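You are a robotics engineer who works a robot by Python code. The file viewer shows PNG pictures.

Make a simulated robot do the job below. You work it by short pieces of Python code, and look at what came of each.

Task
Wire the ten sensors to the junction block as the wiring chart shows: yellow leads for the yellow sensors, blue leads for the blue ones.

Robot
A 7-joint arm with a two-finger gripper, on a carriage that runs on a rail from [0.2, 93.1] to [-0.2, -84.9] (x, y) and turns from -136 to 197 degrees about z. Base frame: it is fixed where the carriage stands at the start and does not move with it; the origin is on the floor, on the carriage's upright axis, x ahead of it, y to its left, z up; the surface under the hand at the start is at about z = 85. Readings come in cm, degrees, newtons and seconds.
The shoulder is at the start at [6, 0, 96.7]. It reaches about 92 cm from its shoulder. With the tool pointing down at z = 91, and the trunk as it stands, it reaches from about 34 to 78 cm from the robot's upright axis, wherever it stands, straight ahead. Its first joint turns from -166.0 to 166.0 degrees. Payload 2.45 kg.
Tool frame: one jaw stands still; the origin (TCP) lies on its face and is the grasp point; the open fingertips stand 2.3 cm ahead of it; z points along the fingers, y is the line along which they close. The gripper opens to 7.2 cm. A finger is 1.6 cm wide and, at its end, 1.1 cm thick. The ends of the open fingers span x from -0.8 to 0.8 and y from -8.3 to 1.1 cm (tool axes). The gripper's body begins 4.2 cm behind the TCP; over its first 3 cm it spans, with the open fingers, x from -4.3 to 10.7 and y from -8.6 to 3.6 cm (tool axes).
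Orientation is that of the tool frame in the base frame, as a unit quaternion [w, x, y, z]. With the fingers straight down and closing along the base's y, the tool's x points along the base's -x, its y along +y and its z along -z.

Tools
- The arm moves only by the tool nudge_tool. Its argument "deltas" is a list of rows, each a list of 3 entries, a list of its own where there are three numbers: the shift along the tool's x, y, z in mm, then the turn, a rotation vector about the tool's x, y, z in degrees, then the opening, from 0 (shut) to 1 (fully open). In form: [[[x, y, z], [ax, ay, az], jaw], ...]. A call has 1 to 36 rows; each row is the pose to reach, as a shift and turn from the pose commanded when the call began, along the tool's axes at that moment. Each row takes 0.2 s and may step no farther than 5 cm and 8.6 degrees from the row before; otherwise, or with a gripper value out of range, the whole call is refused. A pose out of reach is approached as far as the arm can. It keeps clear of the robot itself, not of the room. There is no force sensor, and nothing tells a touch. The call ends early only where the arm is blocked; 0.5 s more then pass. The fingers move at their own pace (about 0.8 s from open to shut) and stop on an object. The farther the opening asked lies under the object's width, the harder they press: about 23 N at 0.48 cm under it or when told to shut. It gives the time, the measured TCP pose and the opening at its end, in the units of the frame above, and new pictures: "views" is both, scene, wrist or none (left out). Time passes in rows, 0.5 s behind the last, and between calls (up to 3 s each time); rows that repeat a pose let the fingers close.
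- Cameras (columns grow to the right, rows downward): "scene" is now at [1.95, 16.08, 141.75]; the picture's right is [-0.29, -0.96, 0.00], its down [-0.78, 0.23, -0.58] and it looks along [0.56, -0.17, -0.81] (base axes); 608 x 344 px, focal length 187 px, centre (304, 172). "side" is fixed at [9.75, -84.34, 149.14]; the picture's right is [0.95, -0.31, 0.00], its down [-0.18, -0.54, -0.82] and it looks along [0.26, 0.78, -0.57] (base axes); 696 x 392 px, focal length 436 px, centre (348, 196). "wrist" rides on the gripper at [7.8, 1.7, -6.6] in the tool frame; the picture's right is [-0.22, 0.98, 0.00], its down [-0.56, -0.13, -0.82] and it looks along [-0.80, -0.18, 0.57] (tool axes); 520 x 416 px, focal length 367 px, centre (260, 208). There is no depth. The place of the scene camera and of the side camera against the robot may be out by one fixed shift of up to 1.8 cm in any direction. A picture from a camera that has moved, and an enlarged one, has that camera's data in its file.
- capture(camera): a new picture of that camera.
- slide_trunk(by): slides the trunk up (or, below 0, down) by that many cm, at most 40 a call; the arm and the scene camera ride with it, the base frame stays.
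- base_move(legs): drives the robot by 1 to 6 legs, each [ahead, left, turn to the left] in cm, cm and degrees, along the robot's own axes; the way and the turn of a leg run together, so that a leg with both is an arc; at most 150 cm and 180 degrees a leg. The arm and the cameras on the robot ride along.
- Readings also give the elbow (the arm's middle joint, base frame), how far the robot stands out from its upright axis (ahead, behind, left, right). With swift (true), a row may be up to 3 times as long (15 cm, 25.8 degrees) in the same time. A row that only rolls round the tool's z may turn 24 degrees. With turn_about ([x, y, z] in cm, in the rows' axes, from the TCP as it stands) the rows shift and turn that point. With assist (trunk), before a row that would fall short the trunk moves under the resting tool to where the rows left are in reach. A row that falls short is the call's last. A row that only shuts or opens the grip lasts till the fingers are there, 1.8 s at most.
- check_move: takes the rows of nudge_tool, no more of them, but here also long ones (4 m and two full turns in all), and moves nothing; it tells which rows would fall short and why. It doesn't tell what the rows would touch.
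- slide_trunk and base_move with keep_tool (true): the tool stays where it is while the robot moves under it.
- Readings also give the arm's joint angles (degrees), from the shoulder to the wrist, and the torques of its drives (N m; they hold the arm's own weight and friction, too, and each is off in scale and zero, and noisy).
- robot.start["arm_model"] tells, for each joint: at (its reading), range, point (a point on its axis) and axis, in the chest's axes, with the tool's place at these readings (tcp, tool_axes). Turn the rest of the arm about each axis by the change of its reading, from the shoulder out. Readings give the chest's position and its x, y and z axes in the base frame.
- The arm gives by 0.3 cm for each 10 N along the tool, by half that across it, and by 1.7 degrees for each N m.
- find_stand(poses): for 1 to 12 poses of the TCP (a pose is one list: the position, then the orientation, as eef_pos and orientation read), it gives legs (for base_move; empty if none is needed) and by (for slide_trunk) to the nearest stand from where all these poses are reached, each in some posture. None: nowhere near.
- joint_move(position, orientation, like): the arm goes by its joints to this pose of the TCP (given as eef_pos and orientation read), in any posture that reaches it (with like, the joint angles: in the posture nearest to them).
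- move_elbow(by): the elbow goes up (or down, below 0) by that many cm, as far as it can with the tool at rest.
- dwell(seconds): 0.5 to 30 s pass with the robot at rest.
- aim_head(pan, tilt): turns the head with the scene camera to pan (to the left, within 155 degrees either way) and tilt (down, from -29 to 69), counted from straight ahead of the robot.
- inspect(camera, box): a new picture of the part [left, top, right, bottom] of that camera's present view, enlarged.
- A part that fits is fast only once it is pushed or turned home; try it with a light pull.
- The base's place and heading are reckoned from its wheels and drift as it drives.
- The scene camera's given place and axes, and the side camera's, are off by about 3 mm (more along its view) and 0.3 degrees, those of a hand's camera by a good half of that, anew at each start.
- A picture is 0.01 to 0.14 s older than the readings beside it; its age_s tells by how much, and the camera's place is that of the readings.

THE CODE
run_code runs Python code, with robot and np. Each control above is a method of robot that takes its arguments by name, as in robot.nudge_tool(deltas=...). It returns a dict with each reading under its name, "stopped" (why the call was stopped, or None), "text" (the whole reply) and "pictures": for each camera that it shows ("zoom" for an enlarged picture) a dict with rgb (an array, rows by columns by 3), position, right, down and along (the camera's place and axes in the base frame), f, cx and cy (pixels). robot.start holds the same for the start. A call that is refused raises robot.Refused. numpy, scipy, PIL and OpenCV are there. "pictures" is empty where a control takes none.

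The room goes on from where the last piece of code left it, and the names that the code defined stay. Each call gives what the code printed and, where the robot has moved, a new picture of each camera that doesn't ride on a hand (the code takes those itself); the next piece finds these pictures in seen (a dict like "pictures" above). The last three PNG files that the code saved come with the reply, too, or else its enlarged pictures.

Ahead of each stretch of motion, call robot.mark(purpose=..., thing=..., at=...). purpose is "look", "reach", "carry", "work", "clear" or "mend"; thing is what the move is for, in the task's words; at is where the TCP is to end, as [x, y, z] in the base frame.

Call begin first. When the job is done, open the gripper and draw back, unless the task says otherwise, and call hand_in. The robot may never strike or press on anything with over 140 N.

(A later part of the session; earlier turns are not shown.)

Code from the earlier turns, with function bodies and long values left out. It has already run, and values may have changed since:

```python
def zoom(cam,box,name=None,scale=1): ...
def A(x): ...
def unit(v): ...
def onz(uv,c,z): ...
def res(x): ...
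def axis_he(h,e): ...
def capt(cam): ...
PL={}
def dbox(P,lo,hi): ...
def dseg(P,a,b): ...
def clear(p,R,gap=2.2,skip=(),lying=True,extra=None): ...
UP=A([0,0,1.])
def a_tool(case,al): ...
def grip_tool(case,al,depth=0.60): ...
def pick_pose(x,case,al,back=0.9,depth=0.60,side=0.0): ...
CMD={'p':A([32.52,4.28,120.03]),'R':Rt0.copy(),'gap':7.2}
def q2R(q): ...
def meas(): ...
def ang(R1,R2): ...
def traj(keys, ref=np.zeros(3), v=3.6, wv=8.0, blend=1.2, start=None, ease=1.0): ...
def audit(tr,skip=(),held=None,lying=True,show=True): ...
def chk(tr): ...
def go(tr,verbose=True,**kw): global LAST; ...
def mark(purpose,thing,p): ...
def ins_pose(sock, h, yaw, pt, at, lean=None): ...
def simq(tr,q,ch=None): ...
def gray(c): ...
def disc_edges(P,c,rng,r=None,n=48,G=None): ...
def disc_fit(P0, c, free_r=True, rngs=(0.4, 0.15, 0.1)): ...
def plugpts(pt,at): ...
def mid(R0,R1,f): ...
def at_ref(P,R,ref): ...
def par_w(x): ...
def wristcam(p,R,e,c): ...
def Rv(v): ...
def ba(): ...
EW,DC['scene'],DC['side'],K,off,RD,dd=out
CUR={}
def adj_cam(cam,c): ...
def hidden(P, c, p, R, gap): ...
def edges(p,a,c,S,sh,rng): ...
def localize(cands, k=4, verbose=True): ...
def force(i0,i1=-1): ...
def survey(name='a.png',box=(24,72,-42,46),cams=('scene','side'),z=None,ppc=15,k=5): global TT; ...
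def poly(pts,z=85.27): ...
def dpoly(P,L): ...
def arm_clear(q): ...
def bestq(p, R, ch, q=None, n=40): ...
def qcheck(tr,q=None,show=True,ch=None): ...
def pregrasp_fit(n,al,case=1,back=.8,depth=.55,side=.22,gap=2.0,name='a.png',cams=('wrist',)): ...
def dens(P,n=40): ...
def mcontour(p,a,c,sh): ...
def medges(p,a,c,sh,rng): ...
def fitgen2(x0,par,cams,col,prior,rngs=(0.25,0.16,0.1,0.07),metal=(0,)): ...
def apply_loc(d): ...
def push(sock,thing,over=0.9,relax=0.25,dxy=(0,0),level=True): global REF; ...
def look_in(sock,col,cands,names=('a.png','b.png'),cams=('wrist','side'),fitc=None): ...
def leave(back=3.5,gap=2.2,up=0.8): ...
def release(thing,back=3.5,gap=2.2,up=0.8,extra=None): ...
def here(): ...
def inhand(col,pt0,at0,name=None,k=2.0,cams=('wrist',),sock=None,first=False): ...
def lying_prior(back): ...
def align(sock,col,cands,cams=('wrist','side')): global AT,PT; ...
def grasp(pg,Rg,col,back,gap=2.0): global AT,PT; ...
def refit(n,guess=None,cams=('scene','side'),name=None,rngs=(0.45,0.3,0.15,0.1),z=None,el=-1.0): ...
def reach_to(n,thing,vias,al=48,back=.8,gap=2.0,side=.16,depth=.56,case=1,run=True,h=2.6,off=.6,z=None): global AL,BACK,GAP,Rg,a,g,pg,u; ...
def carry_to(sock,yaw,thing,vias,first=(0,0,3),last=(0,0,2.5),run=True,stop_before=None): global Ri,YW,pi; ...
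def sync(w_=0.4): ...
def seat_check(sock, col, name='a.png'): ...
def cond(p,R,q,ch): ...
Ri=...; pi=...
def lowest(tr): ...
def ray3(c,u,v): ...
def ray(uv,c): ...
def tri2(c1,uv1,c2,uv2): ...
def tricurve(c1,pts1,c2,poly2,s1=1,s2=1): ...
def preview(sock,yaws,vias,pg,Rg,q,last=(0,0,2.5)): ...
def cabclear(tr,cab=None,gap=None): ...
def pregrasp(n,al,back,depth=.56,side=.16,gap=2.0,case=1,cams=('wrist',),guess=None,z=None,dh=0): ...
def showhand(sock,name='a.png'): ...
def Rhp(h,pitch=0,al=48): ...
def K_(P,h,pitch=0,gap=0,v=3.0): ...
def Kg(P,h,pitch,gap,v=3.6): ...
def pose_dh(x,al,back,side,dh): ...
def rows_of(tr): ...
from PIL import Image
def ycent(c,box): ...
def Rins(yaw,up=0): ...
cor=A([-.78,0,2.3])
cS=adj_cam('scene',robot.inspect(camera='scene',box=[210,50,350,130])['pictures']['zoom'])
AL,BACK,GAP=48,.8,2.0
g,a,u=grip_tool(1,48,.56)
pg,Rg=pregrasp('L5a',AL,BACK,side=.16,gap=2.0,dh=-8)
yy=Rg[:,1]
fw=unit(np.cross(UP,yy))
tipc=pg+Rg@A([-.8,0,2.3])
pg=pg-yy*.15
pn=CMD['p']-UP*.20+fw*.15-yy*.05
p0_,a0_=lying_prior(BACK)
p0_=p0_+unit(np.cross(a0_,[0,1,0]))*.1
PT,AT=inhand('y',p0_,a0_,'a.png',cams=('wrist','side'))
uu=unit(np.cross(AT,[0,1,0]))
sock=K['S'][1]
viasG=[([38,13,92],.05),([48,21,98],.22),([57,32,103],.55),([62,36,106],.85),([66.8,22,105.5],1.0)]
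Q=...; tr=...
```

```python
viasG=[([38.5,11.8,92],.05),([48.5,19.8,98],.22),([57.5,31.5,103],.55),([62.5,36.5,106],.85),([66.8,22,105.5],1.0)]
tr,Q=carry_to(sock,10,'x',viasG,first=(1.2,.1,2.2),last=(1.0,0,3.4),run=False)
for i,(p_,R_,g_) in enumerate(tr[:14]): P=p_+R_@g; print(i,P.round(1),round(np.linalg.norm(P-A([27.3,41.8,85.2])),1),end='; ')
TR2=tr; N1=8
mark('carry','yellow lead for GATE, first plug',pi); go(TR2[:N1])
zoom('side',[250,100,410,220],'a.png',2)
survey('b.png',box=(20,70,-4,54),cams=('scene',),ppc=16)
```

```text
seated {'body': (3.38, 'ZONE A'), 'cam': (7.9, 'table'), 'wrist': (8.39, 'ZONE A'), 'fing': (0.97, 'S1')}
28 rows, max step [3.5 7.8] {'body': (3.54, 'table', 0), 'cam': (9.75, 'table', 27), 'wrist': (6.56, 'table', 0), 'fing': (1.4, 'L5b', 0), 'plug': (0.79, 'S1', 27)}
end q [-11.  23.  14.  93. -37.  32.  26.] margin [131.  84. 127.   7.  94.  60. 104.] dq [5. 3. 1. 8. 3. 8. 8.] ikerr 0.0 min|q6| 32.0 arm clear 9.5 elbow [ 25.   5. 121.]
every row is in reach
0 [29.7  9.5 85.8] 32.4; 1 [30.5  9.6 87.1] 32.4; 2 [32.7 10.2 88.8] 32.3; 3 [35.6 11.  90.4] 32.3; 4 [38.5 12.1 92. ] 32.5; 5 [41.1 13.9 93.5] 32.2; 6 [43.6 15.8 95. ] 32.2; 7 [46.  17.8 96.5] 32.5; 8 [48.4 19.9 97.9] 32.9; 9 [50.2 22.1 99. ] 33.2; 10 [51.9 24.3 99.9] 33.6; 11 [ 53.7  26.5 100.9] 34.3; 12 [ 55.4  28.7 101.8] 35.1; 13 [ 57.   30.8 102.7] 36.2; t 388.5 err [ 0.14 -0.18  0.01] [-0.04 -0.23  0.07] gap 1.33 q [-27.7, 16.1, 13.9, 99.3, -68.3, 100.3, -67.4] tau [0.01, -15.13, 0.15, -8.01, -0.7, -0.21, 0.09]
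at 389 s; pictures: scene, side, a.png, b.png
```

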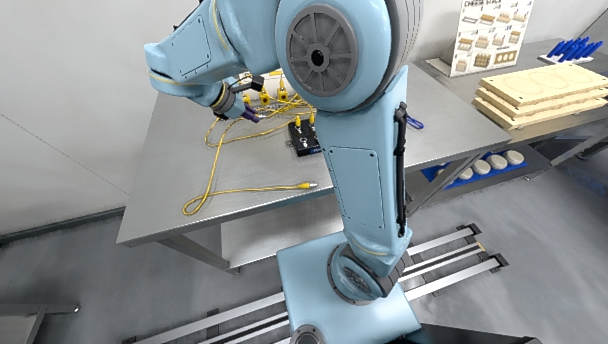

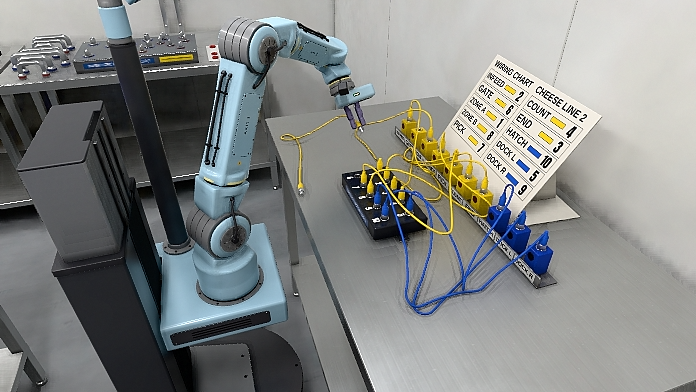

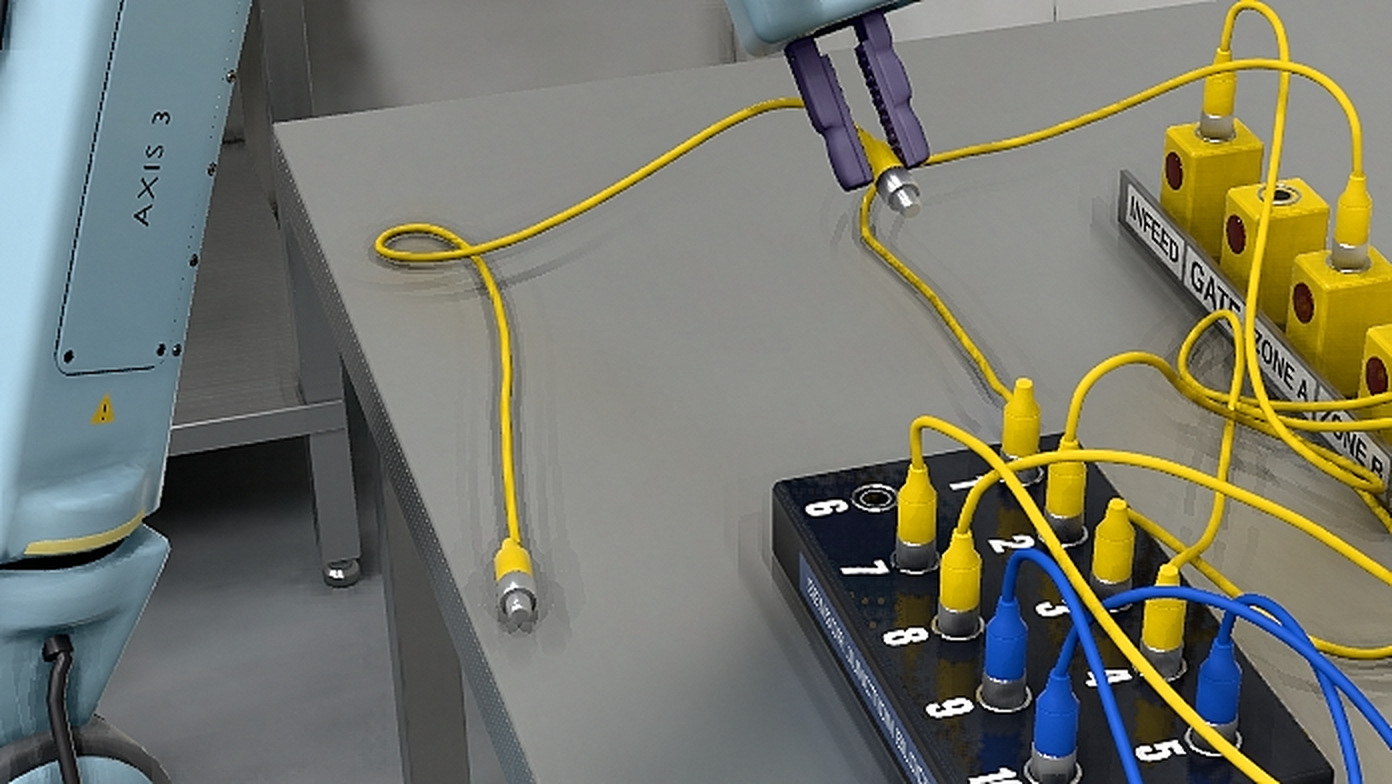

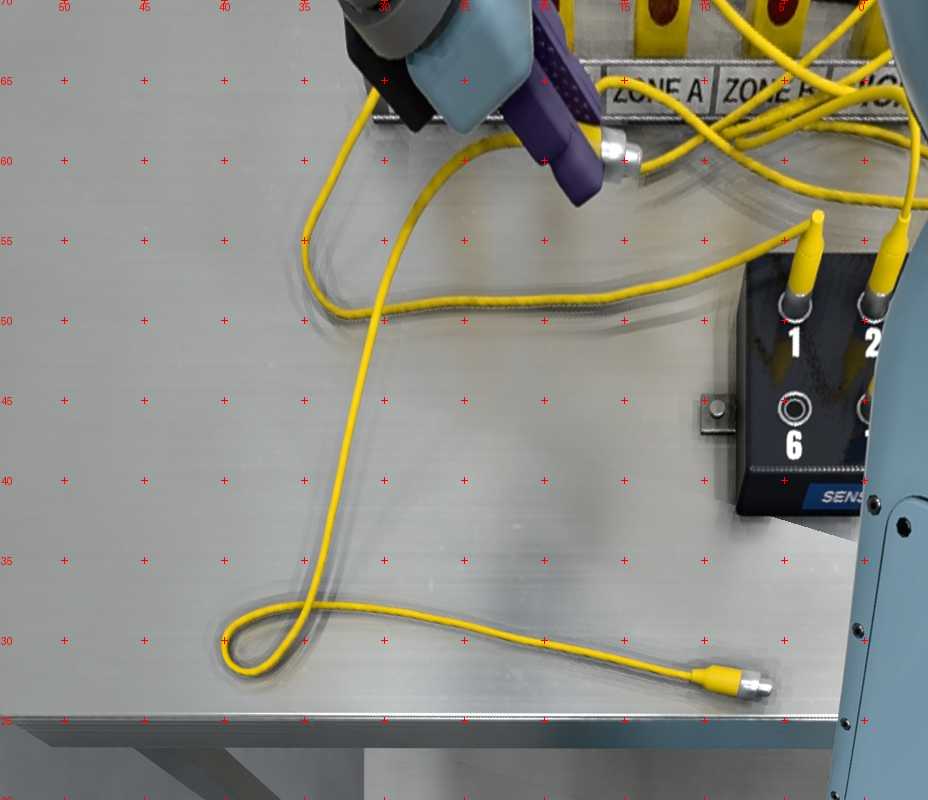

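```python
for i,(p_,R_,g_) in enumerate(TR2): 
    if i>=13: print(i,(p_+R_@g).round(1),end='; ')
N2=18; go(TR2[N1:N2])
zoom('side',[250,70,450,220],'a.png',2)
survey('b.png',box=(20,70,-4,54),cams=('scene',),ppc=16)
```

```text
13 [ 57.   30.8 102.7]; 14 [ 58.3  32.3 103.5]; 15 [ 59.4  33.4 104.1]; 16 [ 60.4  34.4 104.7]; 17 [ 61.4  35.4 105.4]; 18 [ 62.5  35.5 105.8]; 19 [ 63.5  33.1 105.9]; 20 [ 64.5  29.8 105.8]; 21 [ 65.5  26.4 105.7]; 22 [ 66.4  23.3 105.3]; 23 [ 66.8  21.4 103.5]; 24 [ 66.9  20.4 100.8]; 25 [66.8 19.8 98.4]; 26 [66.4 19.6 96.6]; 27 [66.1 19.6 95.5]; 28 [66.  19.6 95.3]; t 391.6 err [-0.12 -0.09  0.07] [ 0.08 -0.13  0.14] gap 1.35 q [-31.4, 34.1, 14.0, 52.0, -51.9, 88.1, -12.2] tau [-0.24, -23.29, 0.6, -8.46, -0.45, -0.74, -0.06]
at 394 s; pictures: scene, side, a.png, b.png
```

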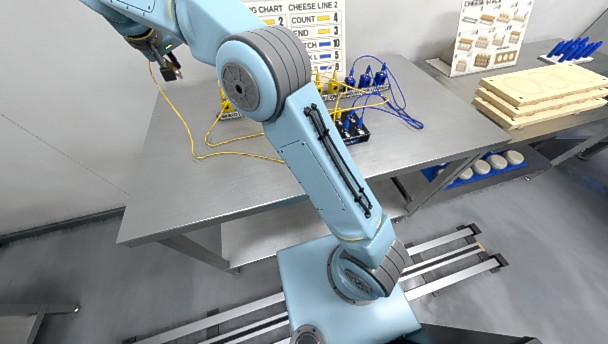

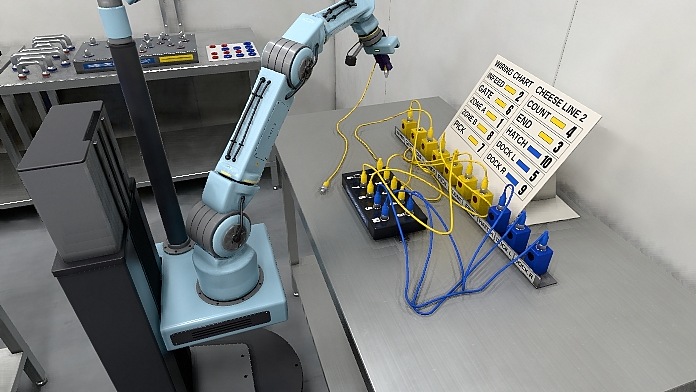

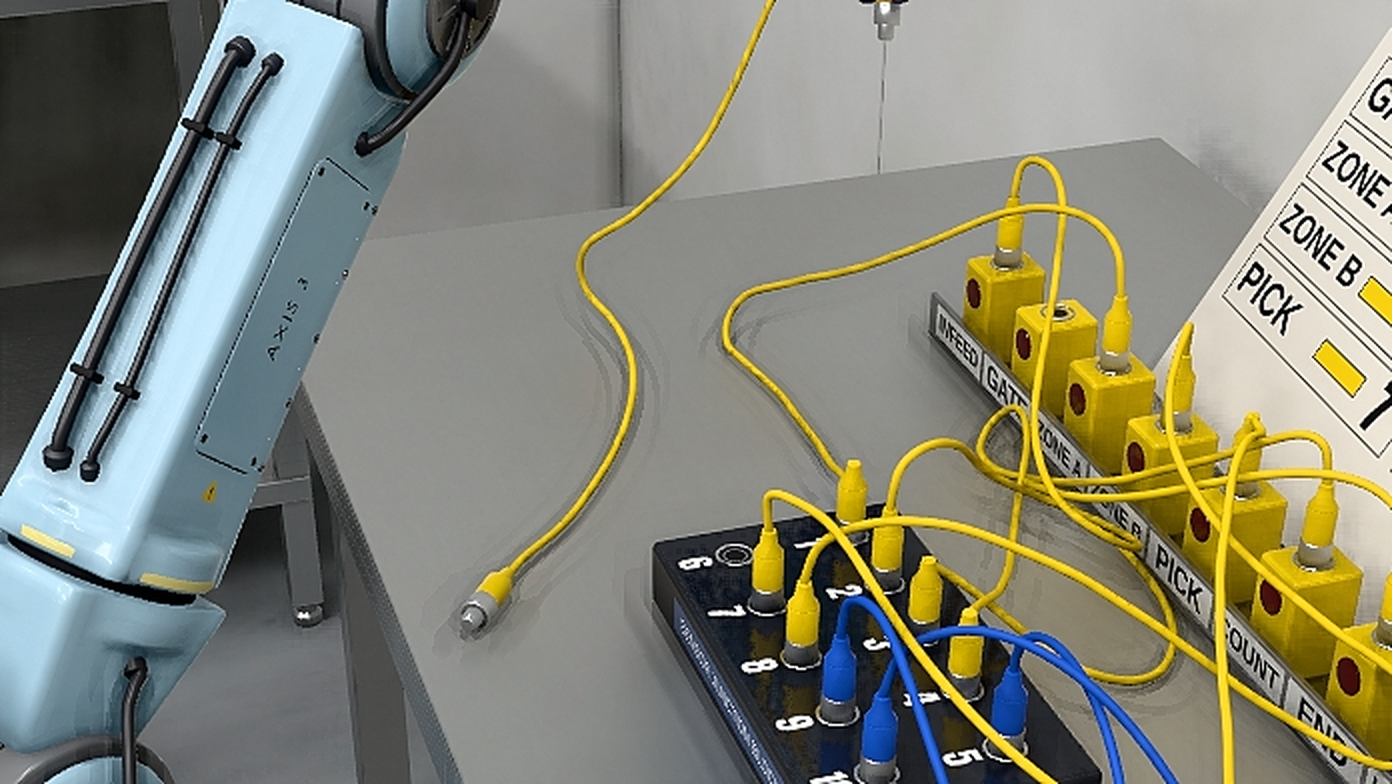

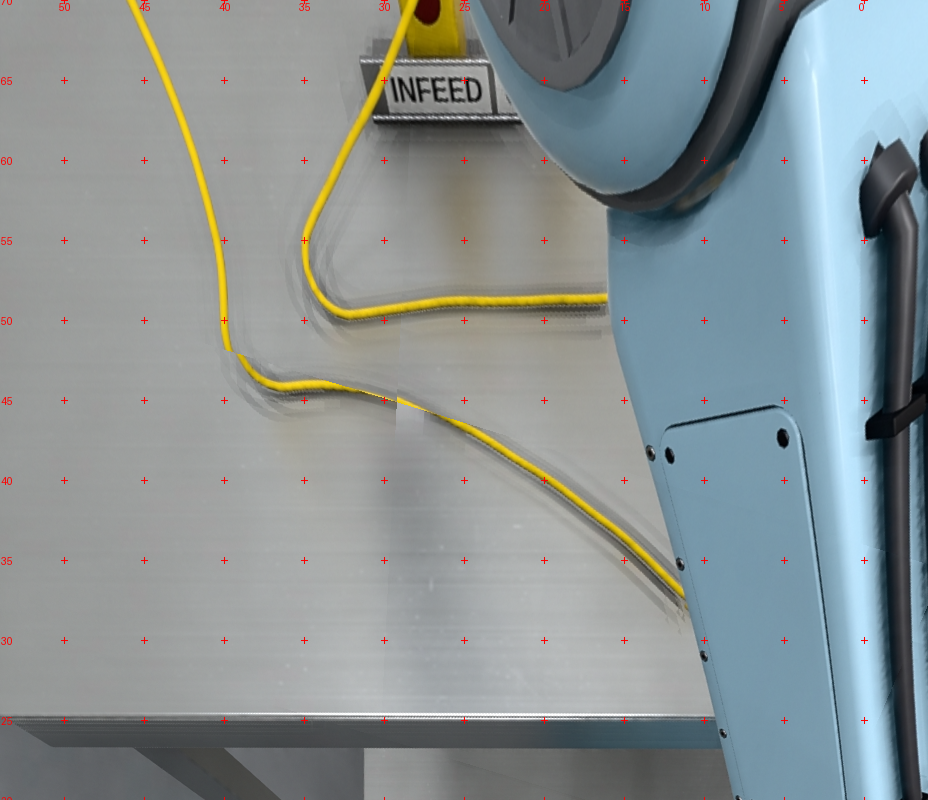

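```python
cs=capt('side')
cz=adj_cam('side',robot.inspect(camera='side',box=[250,70,450,220])['pictures']['zoom'])
P1=onz(A([487.,592.])/2,cz,85.9); P2=onz(A([510.,570.])/2,cz,85.8); hb=np.degrees(np.arctan2(*(P1-P2)[[1,0]])); print(P1,hb)
refit('L5b',guess=(P1[0],P1[1],hb),cams=('side',),name='a.png')
x=PL['L5b'][0].copy()
for s in (0,3,6,9):
    x2=x.copy(); x2[:3]-=axis_he(x[3],0)*s; p_,R_=pick_pose(x2,1,48,back=.8,depth=.56,side=.2); print(s,x2[:2].round(1),clear(p_,R_,2.0,skip=('L5b',)))
for P,f in (([67,41,109],.5),([66,40,111],.6),([68,38,110],.6)):
    R_=mid(CMD['R'],Ri,f); t_=traj([(at_ref(P,R_,g),R_,0)],ref=g); qcheck(t_); print(np.linalg.norm(A(P)-x[:3]),np.linalg.norm(CMD['p']+CMD['R']@g-x[:3]))
```

```text
[30.175  9.874 85.9  ] -132.87986221949933
L5b [  30.175    9.874   85.77  -132.88    -1.   ] [0] 0.0 moved [  3.351   1.885 -42.227]
0 [30.2  9.9] {'body': (1.65, 'block'), 'cam': (10.88, 'table'), 'wrist': (5.22, 'table'), 'fing': (4.67, 'block')}
3 [32.2 12.1] {'body': (2.21, 'table'), 'cam': (10.88, 'table'), 'wrist': (5.22, 'table'), 'fing': (4.7, 'block')}
6 [34.3 14.3] {'body': (2.21, 'table'), 'cam': (10.88, 'table'), 'wrist': (5.22, 'table'), 'fing': (5.34, 'block')}
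9 [36.3 16.5] {'body': (2.21, 'table'), 'cam': (10.88, 'table'), 'wrist': (5.22, 'table'), 'fing': (6.95, 'block')}
end q [-36.  46.  16.  25. -59.  94.  -7.] margin [126.  66. 131.  10. 105.  56. 150.] dq [ 4. 13.  6. 29.  5. 15. 14.] ikerr 2.02 min|q6| 89.0 arm clear 5.9 elbow [ 31.  20. 110.]
53.521554672313066 44.89622167492456
end q [-37.  46.  15.  22. -60.  98.  -8.] margin [127.  72. 132.  20. 104.  62. 156.] dq [ 3.  8.  4. 20.  3. 10.  6.] ikerr 1.67 min|q6| 89.0 arm clear 7.4 elbow [ 31.  20. 110.]
53.174942174306125 44.89622167492456
end q [-34.  47.  16.  22. -59.  96.  -9.] margin [130.  71. 131.  20. 105.  65. 157.] dq [ 2.  7.  4. 18.  2.  7.  4.] ikerr 1.39 min|q6| 89.0 arm clear 7.1 elbow [ 32.  19. 110.]
52.99918114751132 44.89622167492456
at 395 s; pictures: a.png
```

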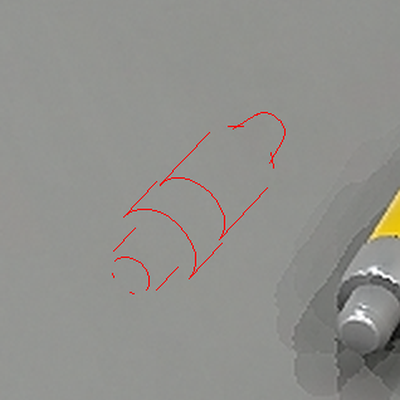

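```python
cz=adj_cam('side',zoom('side',[250,70,450,220],'a.png',2))
```

```text
at 395 s; pictures: a.png
```

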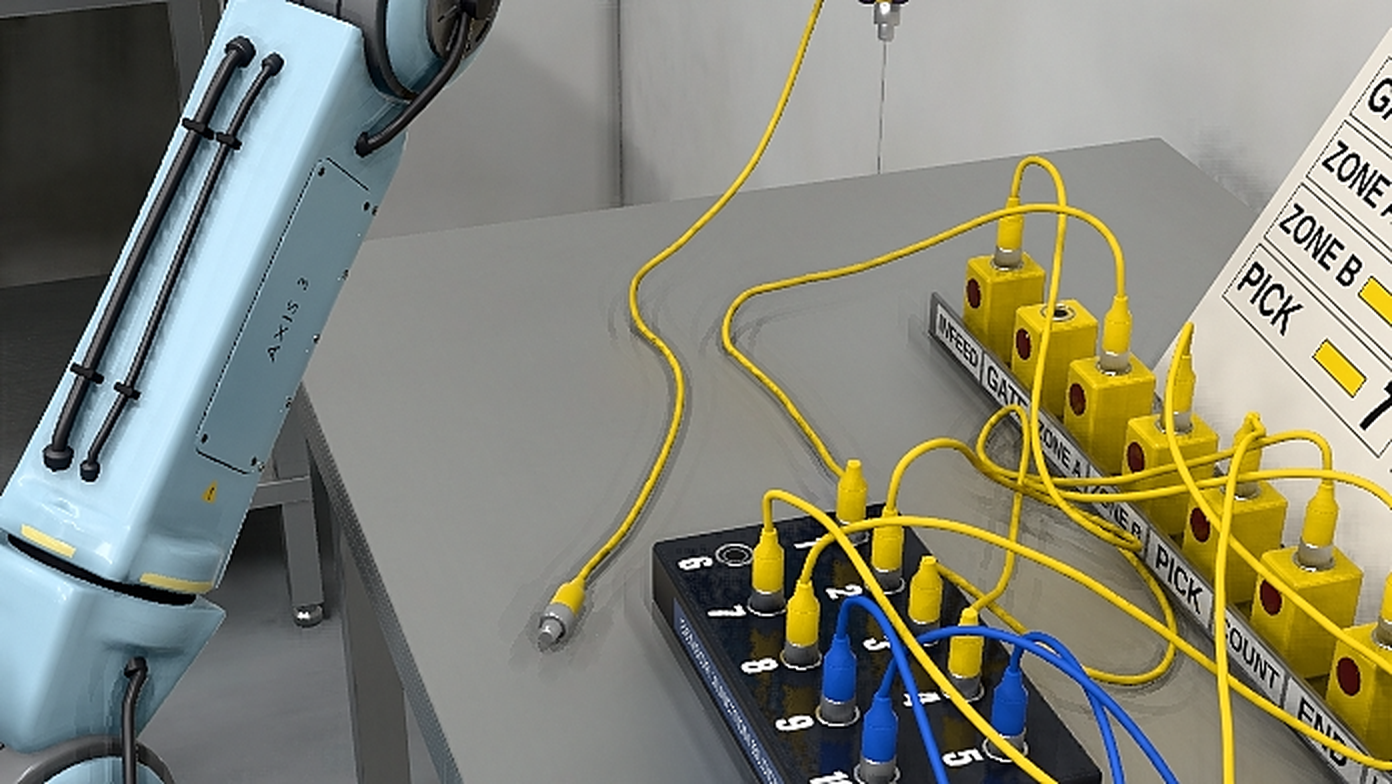

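```python
P1=onz(A([561.,608.])/2,cz,85.9); P2=onz(A([581.,580.])/2,cz,85.8); hb=np.degrees(np.arctan2(*(P1-P2)[[1,0]])); print(P1,hb)
refit('L5b',guess=(P1[0],P1[1],hb),cams=('side',),name='a.png')
x=PL['L5b'][0].copy()
for s in (-4,-2,0,3,6,9):
    x2=x.copy(); x2[:3]-=axis_he(x[3],0)*s
    for al,dh in ((48,0),(48,12),(54,12)):
        p_,R_=pose_dh(x2,al,.8,.2,dh); c_=clear(p_,R_,2.0,skip=('L5b',)); print(s,x2[:2].round(1),al,dh,c_['body'],c_['fing'],c_['wrist'])
for P,yw,up in (([64,43,110],25,5),([62,45,112],25,10),([60,47,112],30,10),([66,41,111],20,10)):
    R_=Rins(yw,up); t_=traj([(at_ref(P,R_,g),R_,0)],ref=g); qcheck(t_); print(len(t_),np.linalg.norm(A(P)-x[:3]),np.linalg.norm(CMD['p']+CMD['R']@g-x[:3]))
```

```text
[33.3    7.336 85.9  ] -126.38604699367497
L5b [  33.097    6.907   85.77  -124.531   -1.   ] [40] 0.1 moved [ 2.922 -2.967  8.349]
-4 [30.8  3.6] 48 0 (-0.01, 'block') (2.17, 'block') (3.57, 'block')
-4 [30.8  3.6] 48 12 (-0.01, 'block') (2.76, 'block') (4.65, 'block')
-4 [30.8  3.6] 54 12 (-0.62, 'block') (2.54, 'block') (4.19, 'table')
-2 [32.   5.3] 48 0 (-0.01, 'block') (1.24, 'block') (4.68, 'block')
-2 [32.   5.3] 48 12 (0.44, 'block') (1.99, 'block') (5.22, 'table')
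-2 [32.   5.3] 54 12 (0.29, 'block') (1.98, 'block') (4.19, 'table')
0 [33.1  6.9] 48 0 (0.37, 'block') (1.07, 'block') (5.22, 'table')
0 [33.1  6.9] 48 12 (1.7, 'block') (1.56, 'block') (5.22, 'table')
0 [33.1  6.9] 54 12 (1.42, 'table') (1.56, 'block') (4.19, 'table')
3 [34.8  9.4] 48 0 (2.21, 'table') (1.35, 'block') (5.22, 'table')
3 [34.8  9.4] 48 12 (2.21, 'table') (1.29, 'block') (5.22, 'table')
3 [34.8  9.4] 54 12 (1.42, 'table') (1.29, 'block') (4.19, 'table')
6 [36.5 11.9] 48 0 (2.21, 'table') (2.54, 'block') (5.22, 'table')
6 [36.5 11.9] 48 12 (2.21, 'table') (2.84, 'block') (5.22, 'table')
6 [36.5 11.9] 54 12 (1.42, 'table') (2.84, 'block') (4.19, 'table')
9 [38.2 14.3] 48 0 (2.21, 'table') (5.01, 'block') (5.22, 'table')
9 [38.2 14.3] 48 12 (2.21, 'table') (5.31, 'block') (5.22, 'table')
9 [38.2 14.3] 54 12 (1.42, 'table') (5.31, 'block') (4.19, 'table')
end q [-32.  36.  18.  47. -46.  66.   8.] margin [132.  82. 129.  45. 112.  76. 160.] dq [0. 0. 1. 1. 2. 7. 6.] ikerr 0.0 min|q6| 66.0 arm clear 9.3 elbow [ 28.  15. 116.]
6 53.336760887538574 44.742992909423265
end q [-36.  33.  17.  50. -49.  60.  15.] margin [128.  84. 130.  48. 112.  76. 157.] dq [1. 0. 1. 1. 1. 6. 6.] ikerr 0.0 min|q6| 60.0 arm clear 9.5 elbow [ 26.  16. 117.]
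7 54.53886861356314 44.742992909423265
end q [-36.  33.  19.  52. -47.  58.  13.] margin [128.  84. 128.  49. 112.  76. 159.] dq [1. 1. 2. 1. 2. 7. 5.] ikerr 0.0 min|q6| 58.0 arm clear 9.6 elbow [ 25.  16. 117.]
7 54.947668897966366 44.742992909423265
end q [-32.  35.  15.  50. -48.  60.  16.] margin [132.  83. 131.  48. 112.  76. 156.] dq [0. 0. 1. 1. 1. 6. 6.] ikerr 0.0 min|q6| 60.0 arm clear 9.5 elbow [ 28.  15. 116.]
7 53.679716227839975 44.742992909423265
at 395 s; pictures: a.png
```

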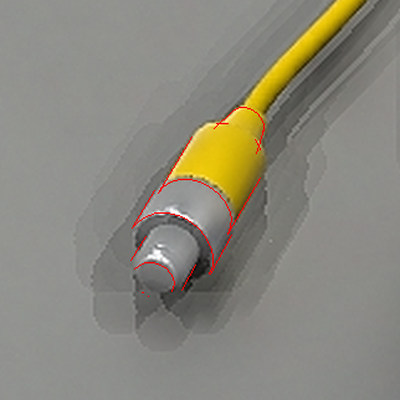

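```python
R_=Rins(22,8); t_=traj([(at_ref([62,45,112],R_,g),R_,0,2.2)],ref=g); r=chk(t_); assert 'every row' in r['text']
mark('carry','yellow lead for GATE, first plug',pi); go(t_)
cz=adj_cam('side',zoom('side',[250,70,450,220],'a.png',2))
```

```text
every row is in reach
t 396.9 err [ 0.01 -0.07  0.11] [-0.1  -0.14 -0.09] gap 1.35 q [-36.3, 35.6, 17.8, 45.6, -52.9, 67.3, 14.5] tau [-0.46, -23.25, 0.17, -9.01, -0.64, -0.85, -0.16]
at 397 s; pictures: scene, side, a.png
```

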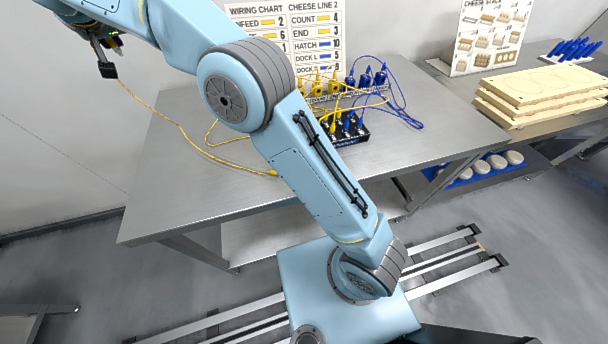

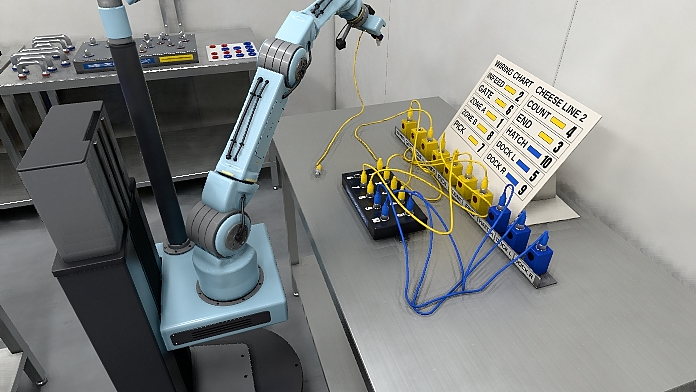

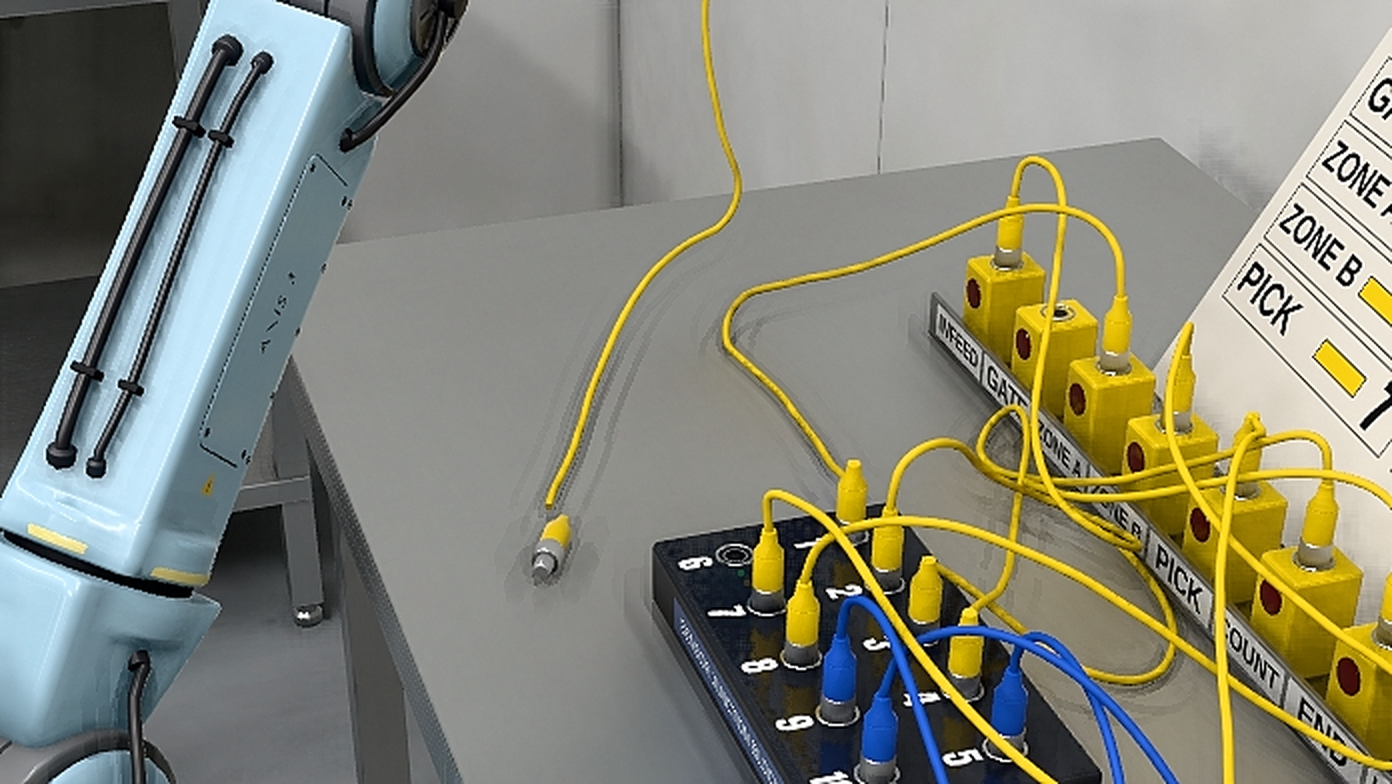

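```python
ZA=tricurve(cz,[(1120,295),(1118,260),(1098,225),(1060,209),(1010,212),(950,235),(880,262)],cS,[(449,285),(447,270),(435,235),(400,216),(360,214),(300,240),(250,282),(205,345),(165,425),(120,510),(70,600),(10,685)],2,2)
IN=tricurve(cz,[(1016,200),(1022,170),(1040,160),(1058,180),(1060,230),(1052,290),(1040,360)],cS,[(98,340),(95,330),(78,265),(100,242),(140,233),(240,255),(350,310),(460,365),(560,403),(660,413)],2,2)
viasG=[([63.5,39,106.5],.3),([66.3,28,106],.75),([67.2,20.5,104],1.0)]
tr,Q=carry_to(sock,10,'x',viasG,first=None,last=(1.0,0,3.2),run=False)
for i,(p_,R_,g_) in enumerate(tr): print(i,(p_+R_@g).round(1),end='; ')
```

```text
(1120, 295) [array([65.7, 12.9, 95.5]), array([72.4, 24.4, 89.2])]
(1118, 260) [array([65.6, 13.3, 97.4]), array([70.4, 21.7, 93. ])]
(1098, 225) [array([65.4, 15.5, 98.4]), array([66.8, 18. , 97.1])]
(1060, 209) []
(1010, 212) [array([ 59.3,  13.9, 100.7]), array([62.9, 20.8, 97.3])]
(950, 235) [array([60.8, 23.9, 94.9])]
(880, 262) [array([58.2, 27.3, 92.1])]
(1016, 200) [array([66.1, 26.5, 95.2]), array([62.5, 19.6, 98.6])]
(1022, 170) [array([66.2, 26.2, 97.1]), array([64. , 22.1, 99.1])]
(1040, 160) [array([66.9, 25.6, 97.9]), array([66.1, 24.1, 98.6])]
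(1058, 180) [array([68.7, 26.6, 96. ]), array([66.6, 22.6, 97.9])]
(1060, 230) [array([65.1, 19. , 96.7])]
(1052, 290) [array([63.1, 15.5, 95. ])]
(1040, 360) [array([60.5, 11.2, 93.4])]
seated {'body': (3.38, 'ZONE A'), 'cam': (7.9, 'table'), 'wrist': (8.39, 'ZONE A'), 'fing': (0.97, 'S1')}
13 rows, max step [3.5 2. ] {'body': (4.79, 'ZONE A', 12), 'cam': (9.75, 'table', 12), 'wrist': (9.56, 'ZONE A', 12), 'fing': (2.82, 'S1', 12), 'plug': (0.79, 'S1', 12)}
end q [ -9.  23.  16.  93. -40.  32.  27.] margin [128.  83. 127.  45. 111.  98. 145.] dq [4. 2. 1. 7. 2. 5. 4.] ikerr 0.01 min|q6| 32.0 arm clear 9.7 elbow [ 25.   4. 121.]
every row is in reach
0 [ 62.1  44.7 111.7]; 1 [ 62.5  42.9 110.1]; 2 [ 63.2  40.4 107.9]; 3 [ 63.9  37.4 106.6]; 4 [ 64.8  34.  106.3]; 5 [ 65.6  30.6 106.1]; 6 [ 66.3  27.2 105.7]; 7 [ 66.8  23.9 104.9]; 8 [ 67.1  21.1 103.5]; 9 [ 67.1  20.1 101.1]; 10 [66.9 19.7 98.5]; 11 [66.4 19.6 96.6]; 12 [66.1 19.6 95.5]; 13 [66.  19.6 95.3];
at 399 s; pictures: scene, side
```

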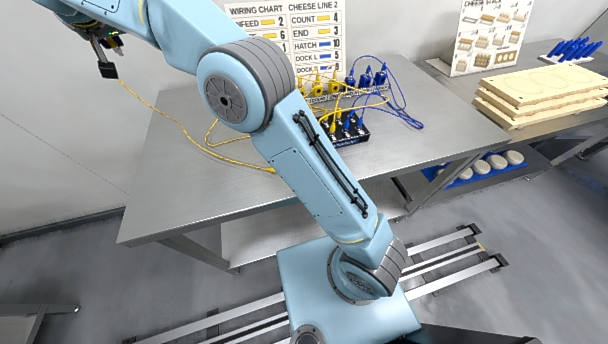

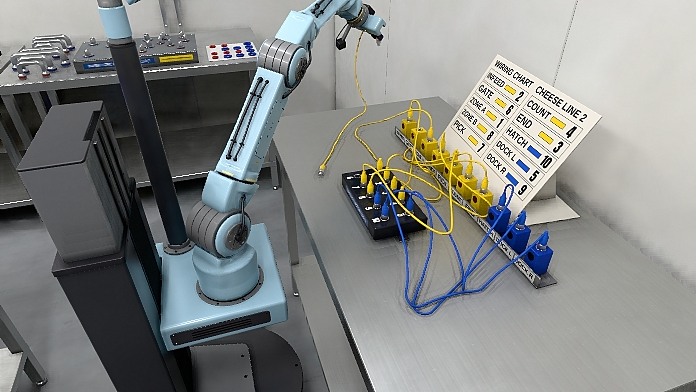

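```python
viasG=[([63.5,39,106.5],.3),([66.8,28,106],.75),([68.4,20.6,103.5],1.0)]
tr,Q=carry_to(sock,10,'x',viasG,first=None,last=(2.3,.2,1.3),run=False)
for i,(p_,R_,g_) in enumerate(tr): print(i,(p_+R_@g).round(1),end='; ')
mark('carry','yellow lead for GATE, first plug',pi); go(tr)
PT0,AT0=PT.copy(),AT.copy()
O=align(sock,'y',[('S',1)])
zoom('side',[270,70,470,220],'b.png',2)
cw=capt('wrist'); Image.fromarray(cw['rgb']).resize((1040,832),Image.LANCZOS).save('c.png')
```

```text
seated {'body': (3.38, 'ZONE A'), 'cam': (7.9, 'table'), 'wrist': (8.39, 'ZONE A'), 'fing': (0.97, 'S1')}
13 rows, max step [3.5 2. ] {'body': (4.58, 'ZONE A', 10), 'cam': (9.57, 'S1', 10), 'wrist': (9.44, 'ZONE A', 10), 'fing': (2.82, 'S1', 12), 'plug': (0.79, 'S1', 12)}
end q [ -9.  23.  16.  93. -40.  32.  28.] margin [128.  83. 127.  45. 111.  98. 144.] dq [4. 2. 1. 7. 2. 5. 4.] ikerr 0.01 min|q6| 32.0 arm clear 9.7 elbow [ 25.   4. 121.]
every row is in reach
0 [ 62.1  44.7 111.7]; 1 [ 62.5  42.9 110.1]; 2 [ 63.2  40.3 107.8]; 3 [ 64.   37.3 106.5]; 4 [ 65.   33.9 106.3]; 5 [ 66.   30.5 106.1]; 6 [ 67.   27.1 105.6]; 7 [ 67.7  23.8 104.6]; 8 [ 68.2  21.2 103. ]; 9 [ 68.4  20.3 100.5]; 10 [68.2 20.  97.7]; 11 [67.2 19.8 96. ]; 12 [66.2 19.7 95.4]; 13 [66.  19.6 95.3]; t 402.7 err [ 0.11  0.02 -0.08] [ 0.15 -0.02 -0.04] gap 1.35 q [-9.3, 23.6, 16.2, 92.5, -39.3, 32.3, 27.2] tau [-0.76, -19.2, 0.46, -9.06, -0.36, -0.63, -0.14]
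   S 1 [-0.062  0.133] 0.53 48
  shift [ 0.045 -0.129  0.007 -0.006 -0.003 -0.013] n 1 chi2 1.0
reading-cmd [ 0.211  0.028 -0.11 ] true-cmd [ 0.255 -0.103 -0.102]
in hand [ 0.462 -0.656  2.665] axial,depth,lat [ 0.216 -0.014 -0.041] tilt [ 0.186 -0.007] [16, 1, 20] 0.85 ('tip-socket', array([ 0.237, -0.074,  0.61 ]), 'lean', array([0.041, 0.481]))
at 403 s; pictures: scene, side, a.png, b.png, c.png
```

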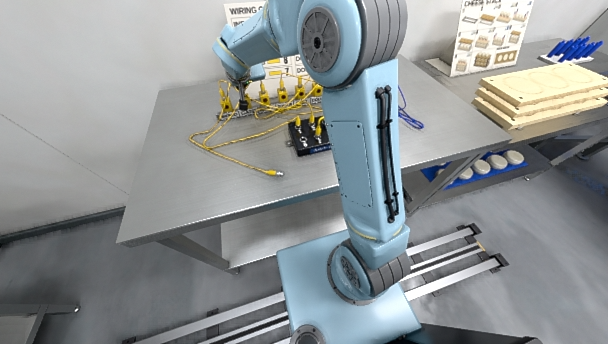

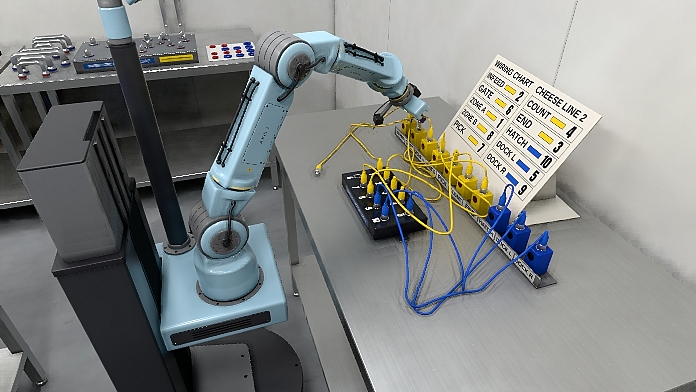

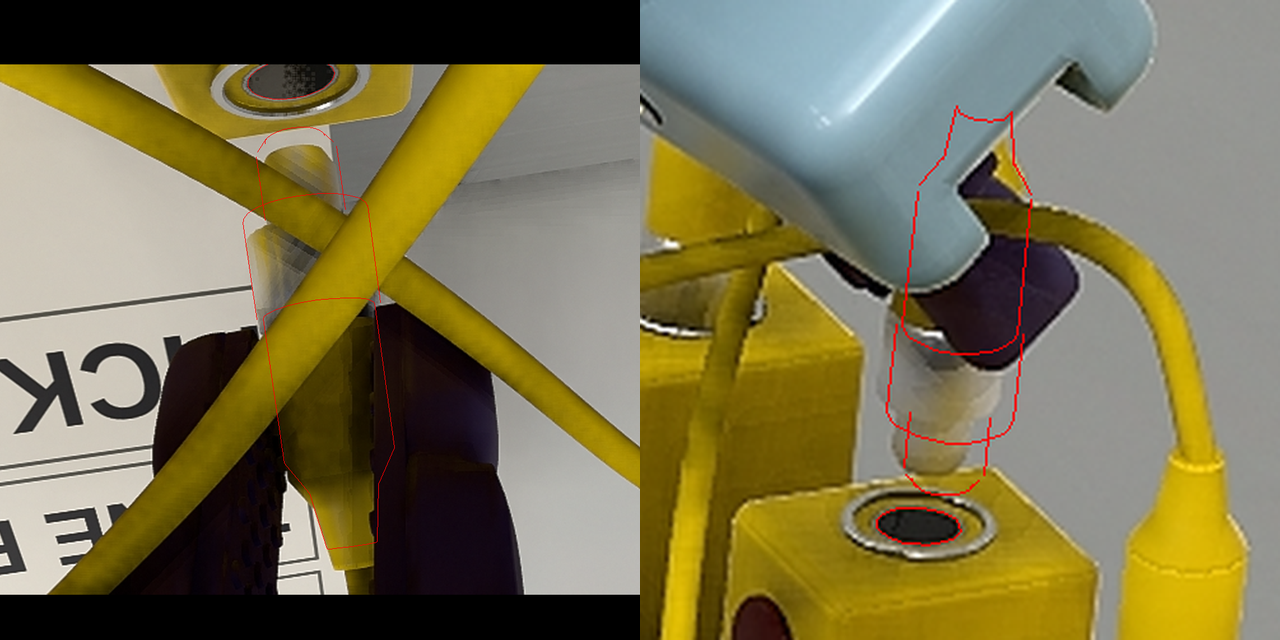

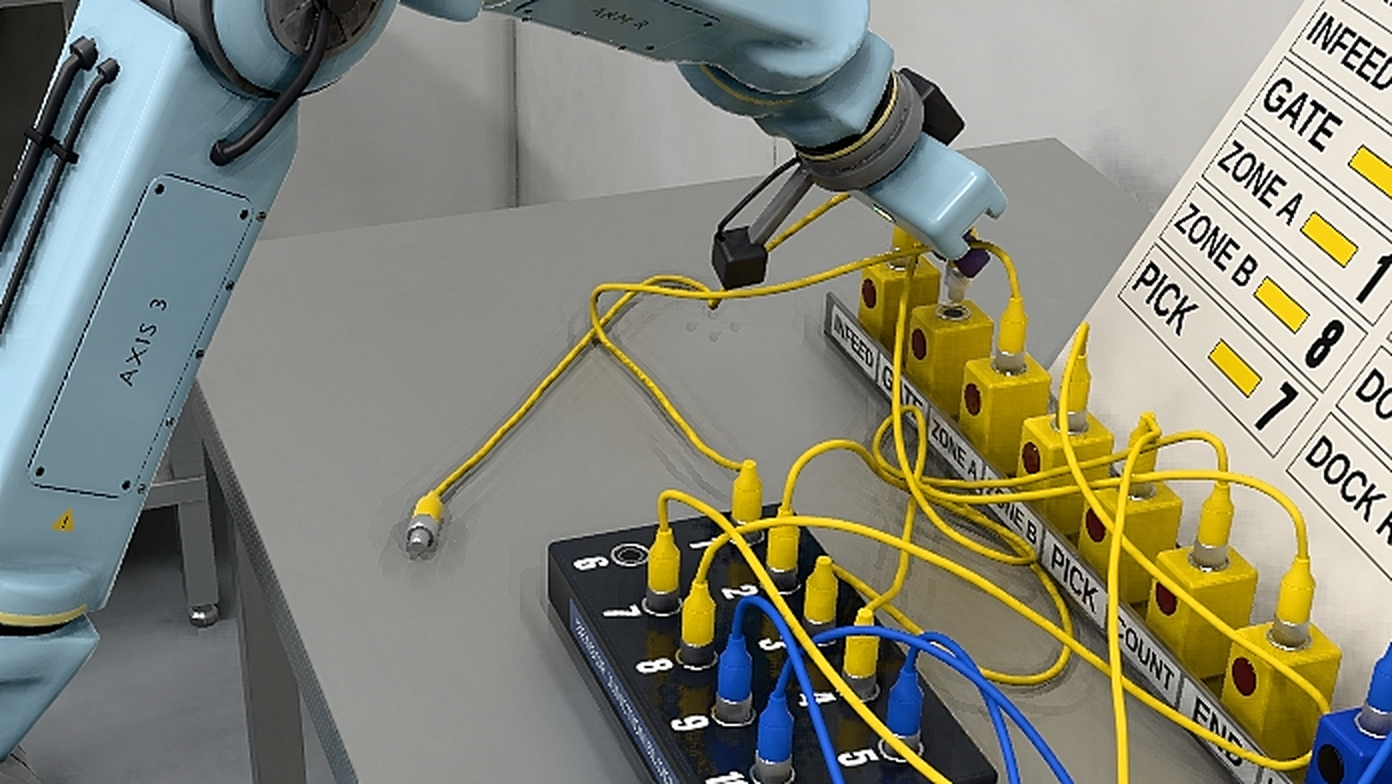

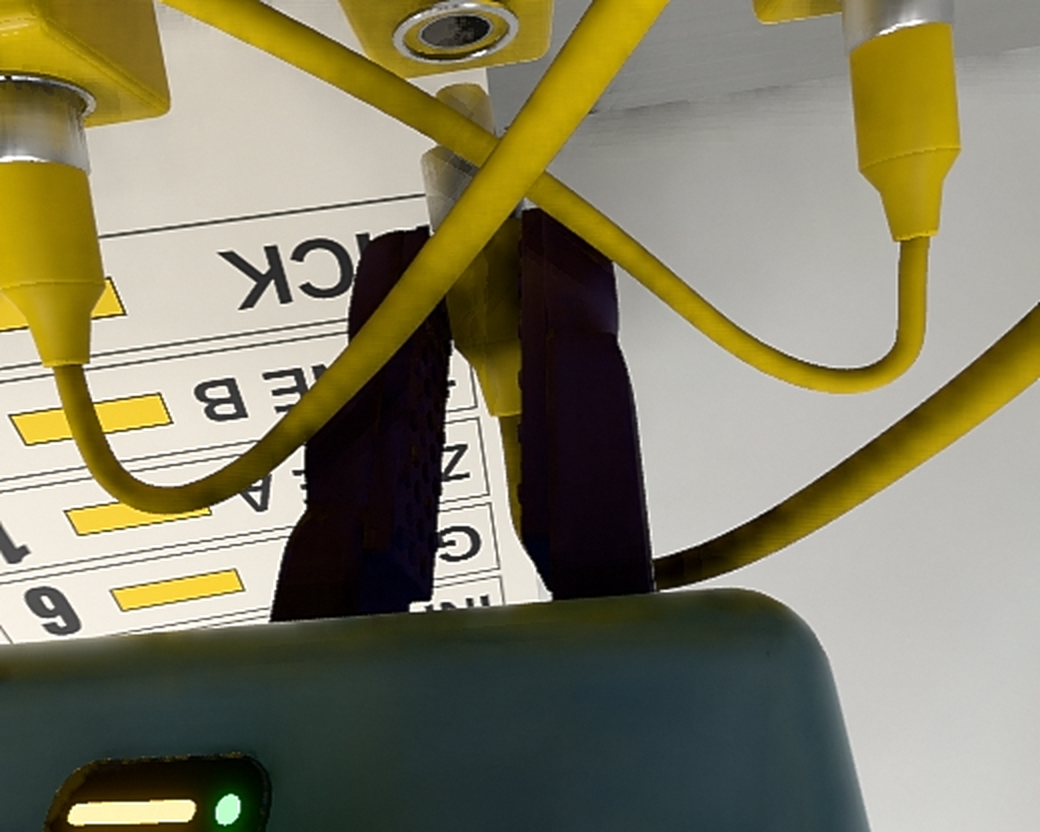

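```python
PT,AT=PT0.copy(),AT0.copy(); showhand(sock)
```

```text
tip-socket [ 0.249 -0.098  0.825] lean [-0.078  0.068]
at 403 s; pictures: a.png
```

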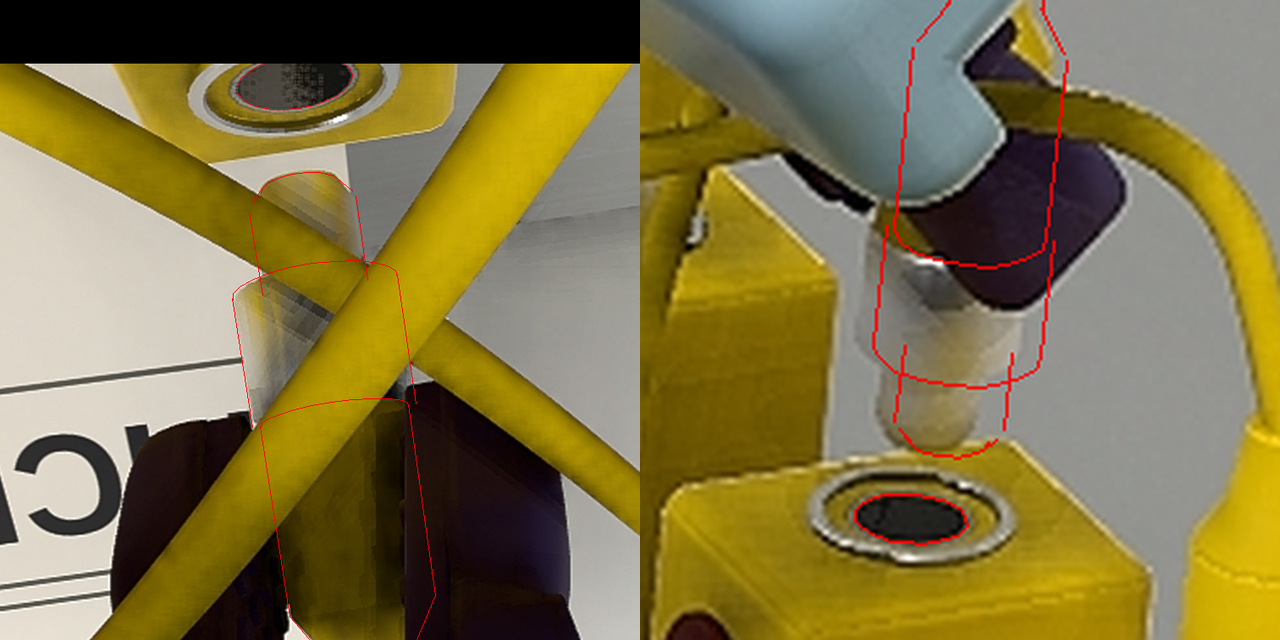

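```python
push(sock,'yellow lead into GATE',level=False,dxy=(.23,.03))
seat_check(sock,'y')
zoom('side',[300,90,420,190],'b.png',2)
```

```text
seated clearance {'body': (3.46, 'ZONE A'), 'cam': (8.0, 'table'), 'wrist': (8.37, 'ZONE A'), 'fing': (1.08, 'S1')}
t 404.8 err [ 0.11 -0.16  0.21] [ 0.32 -0.48  0.24] gap 1.33 q [-10.9, 24.1, 14.0, 95.1, -40.5, 28.1, 31.1] tau [0.13, -18.97, 0.53, -6.56, 0.03, 0.39, -0.08]
force [6.044 2.079 1.18 ]
collar above socket (side) 0.002 [3] 0.07 | hand: 0.03
at 405 s; pictures: scene, side, a.png, b.png
```

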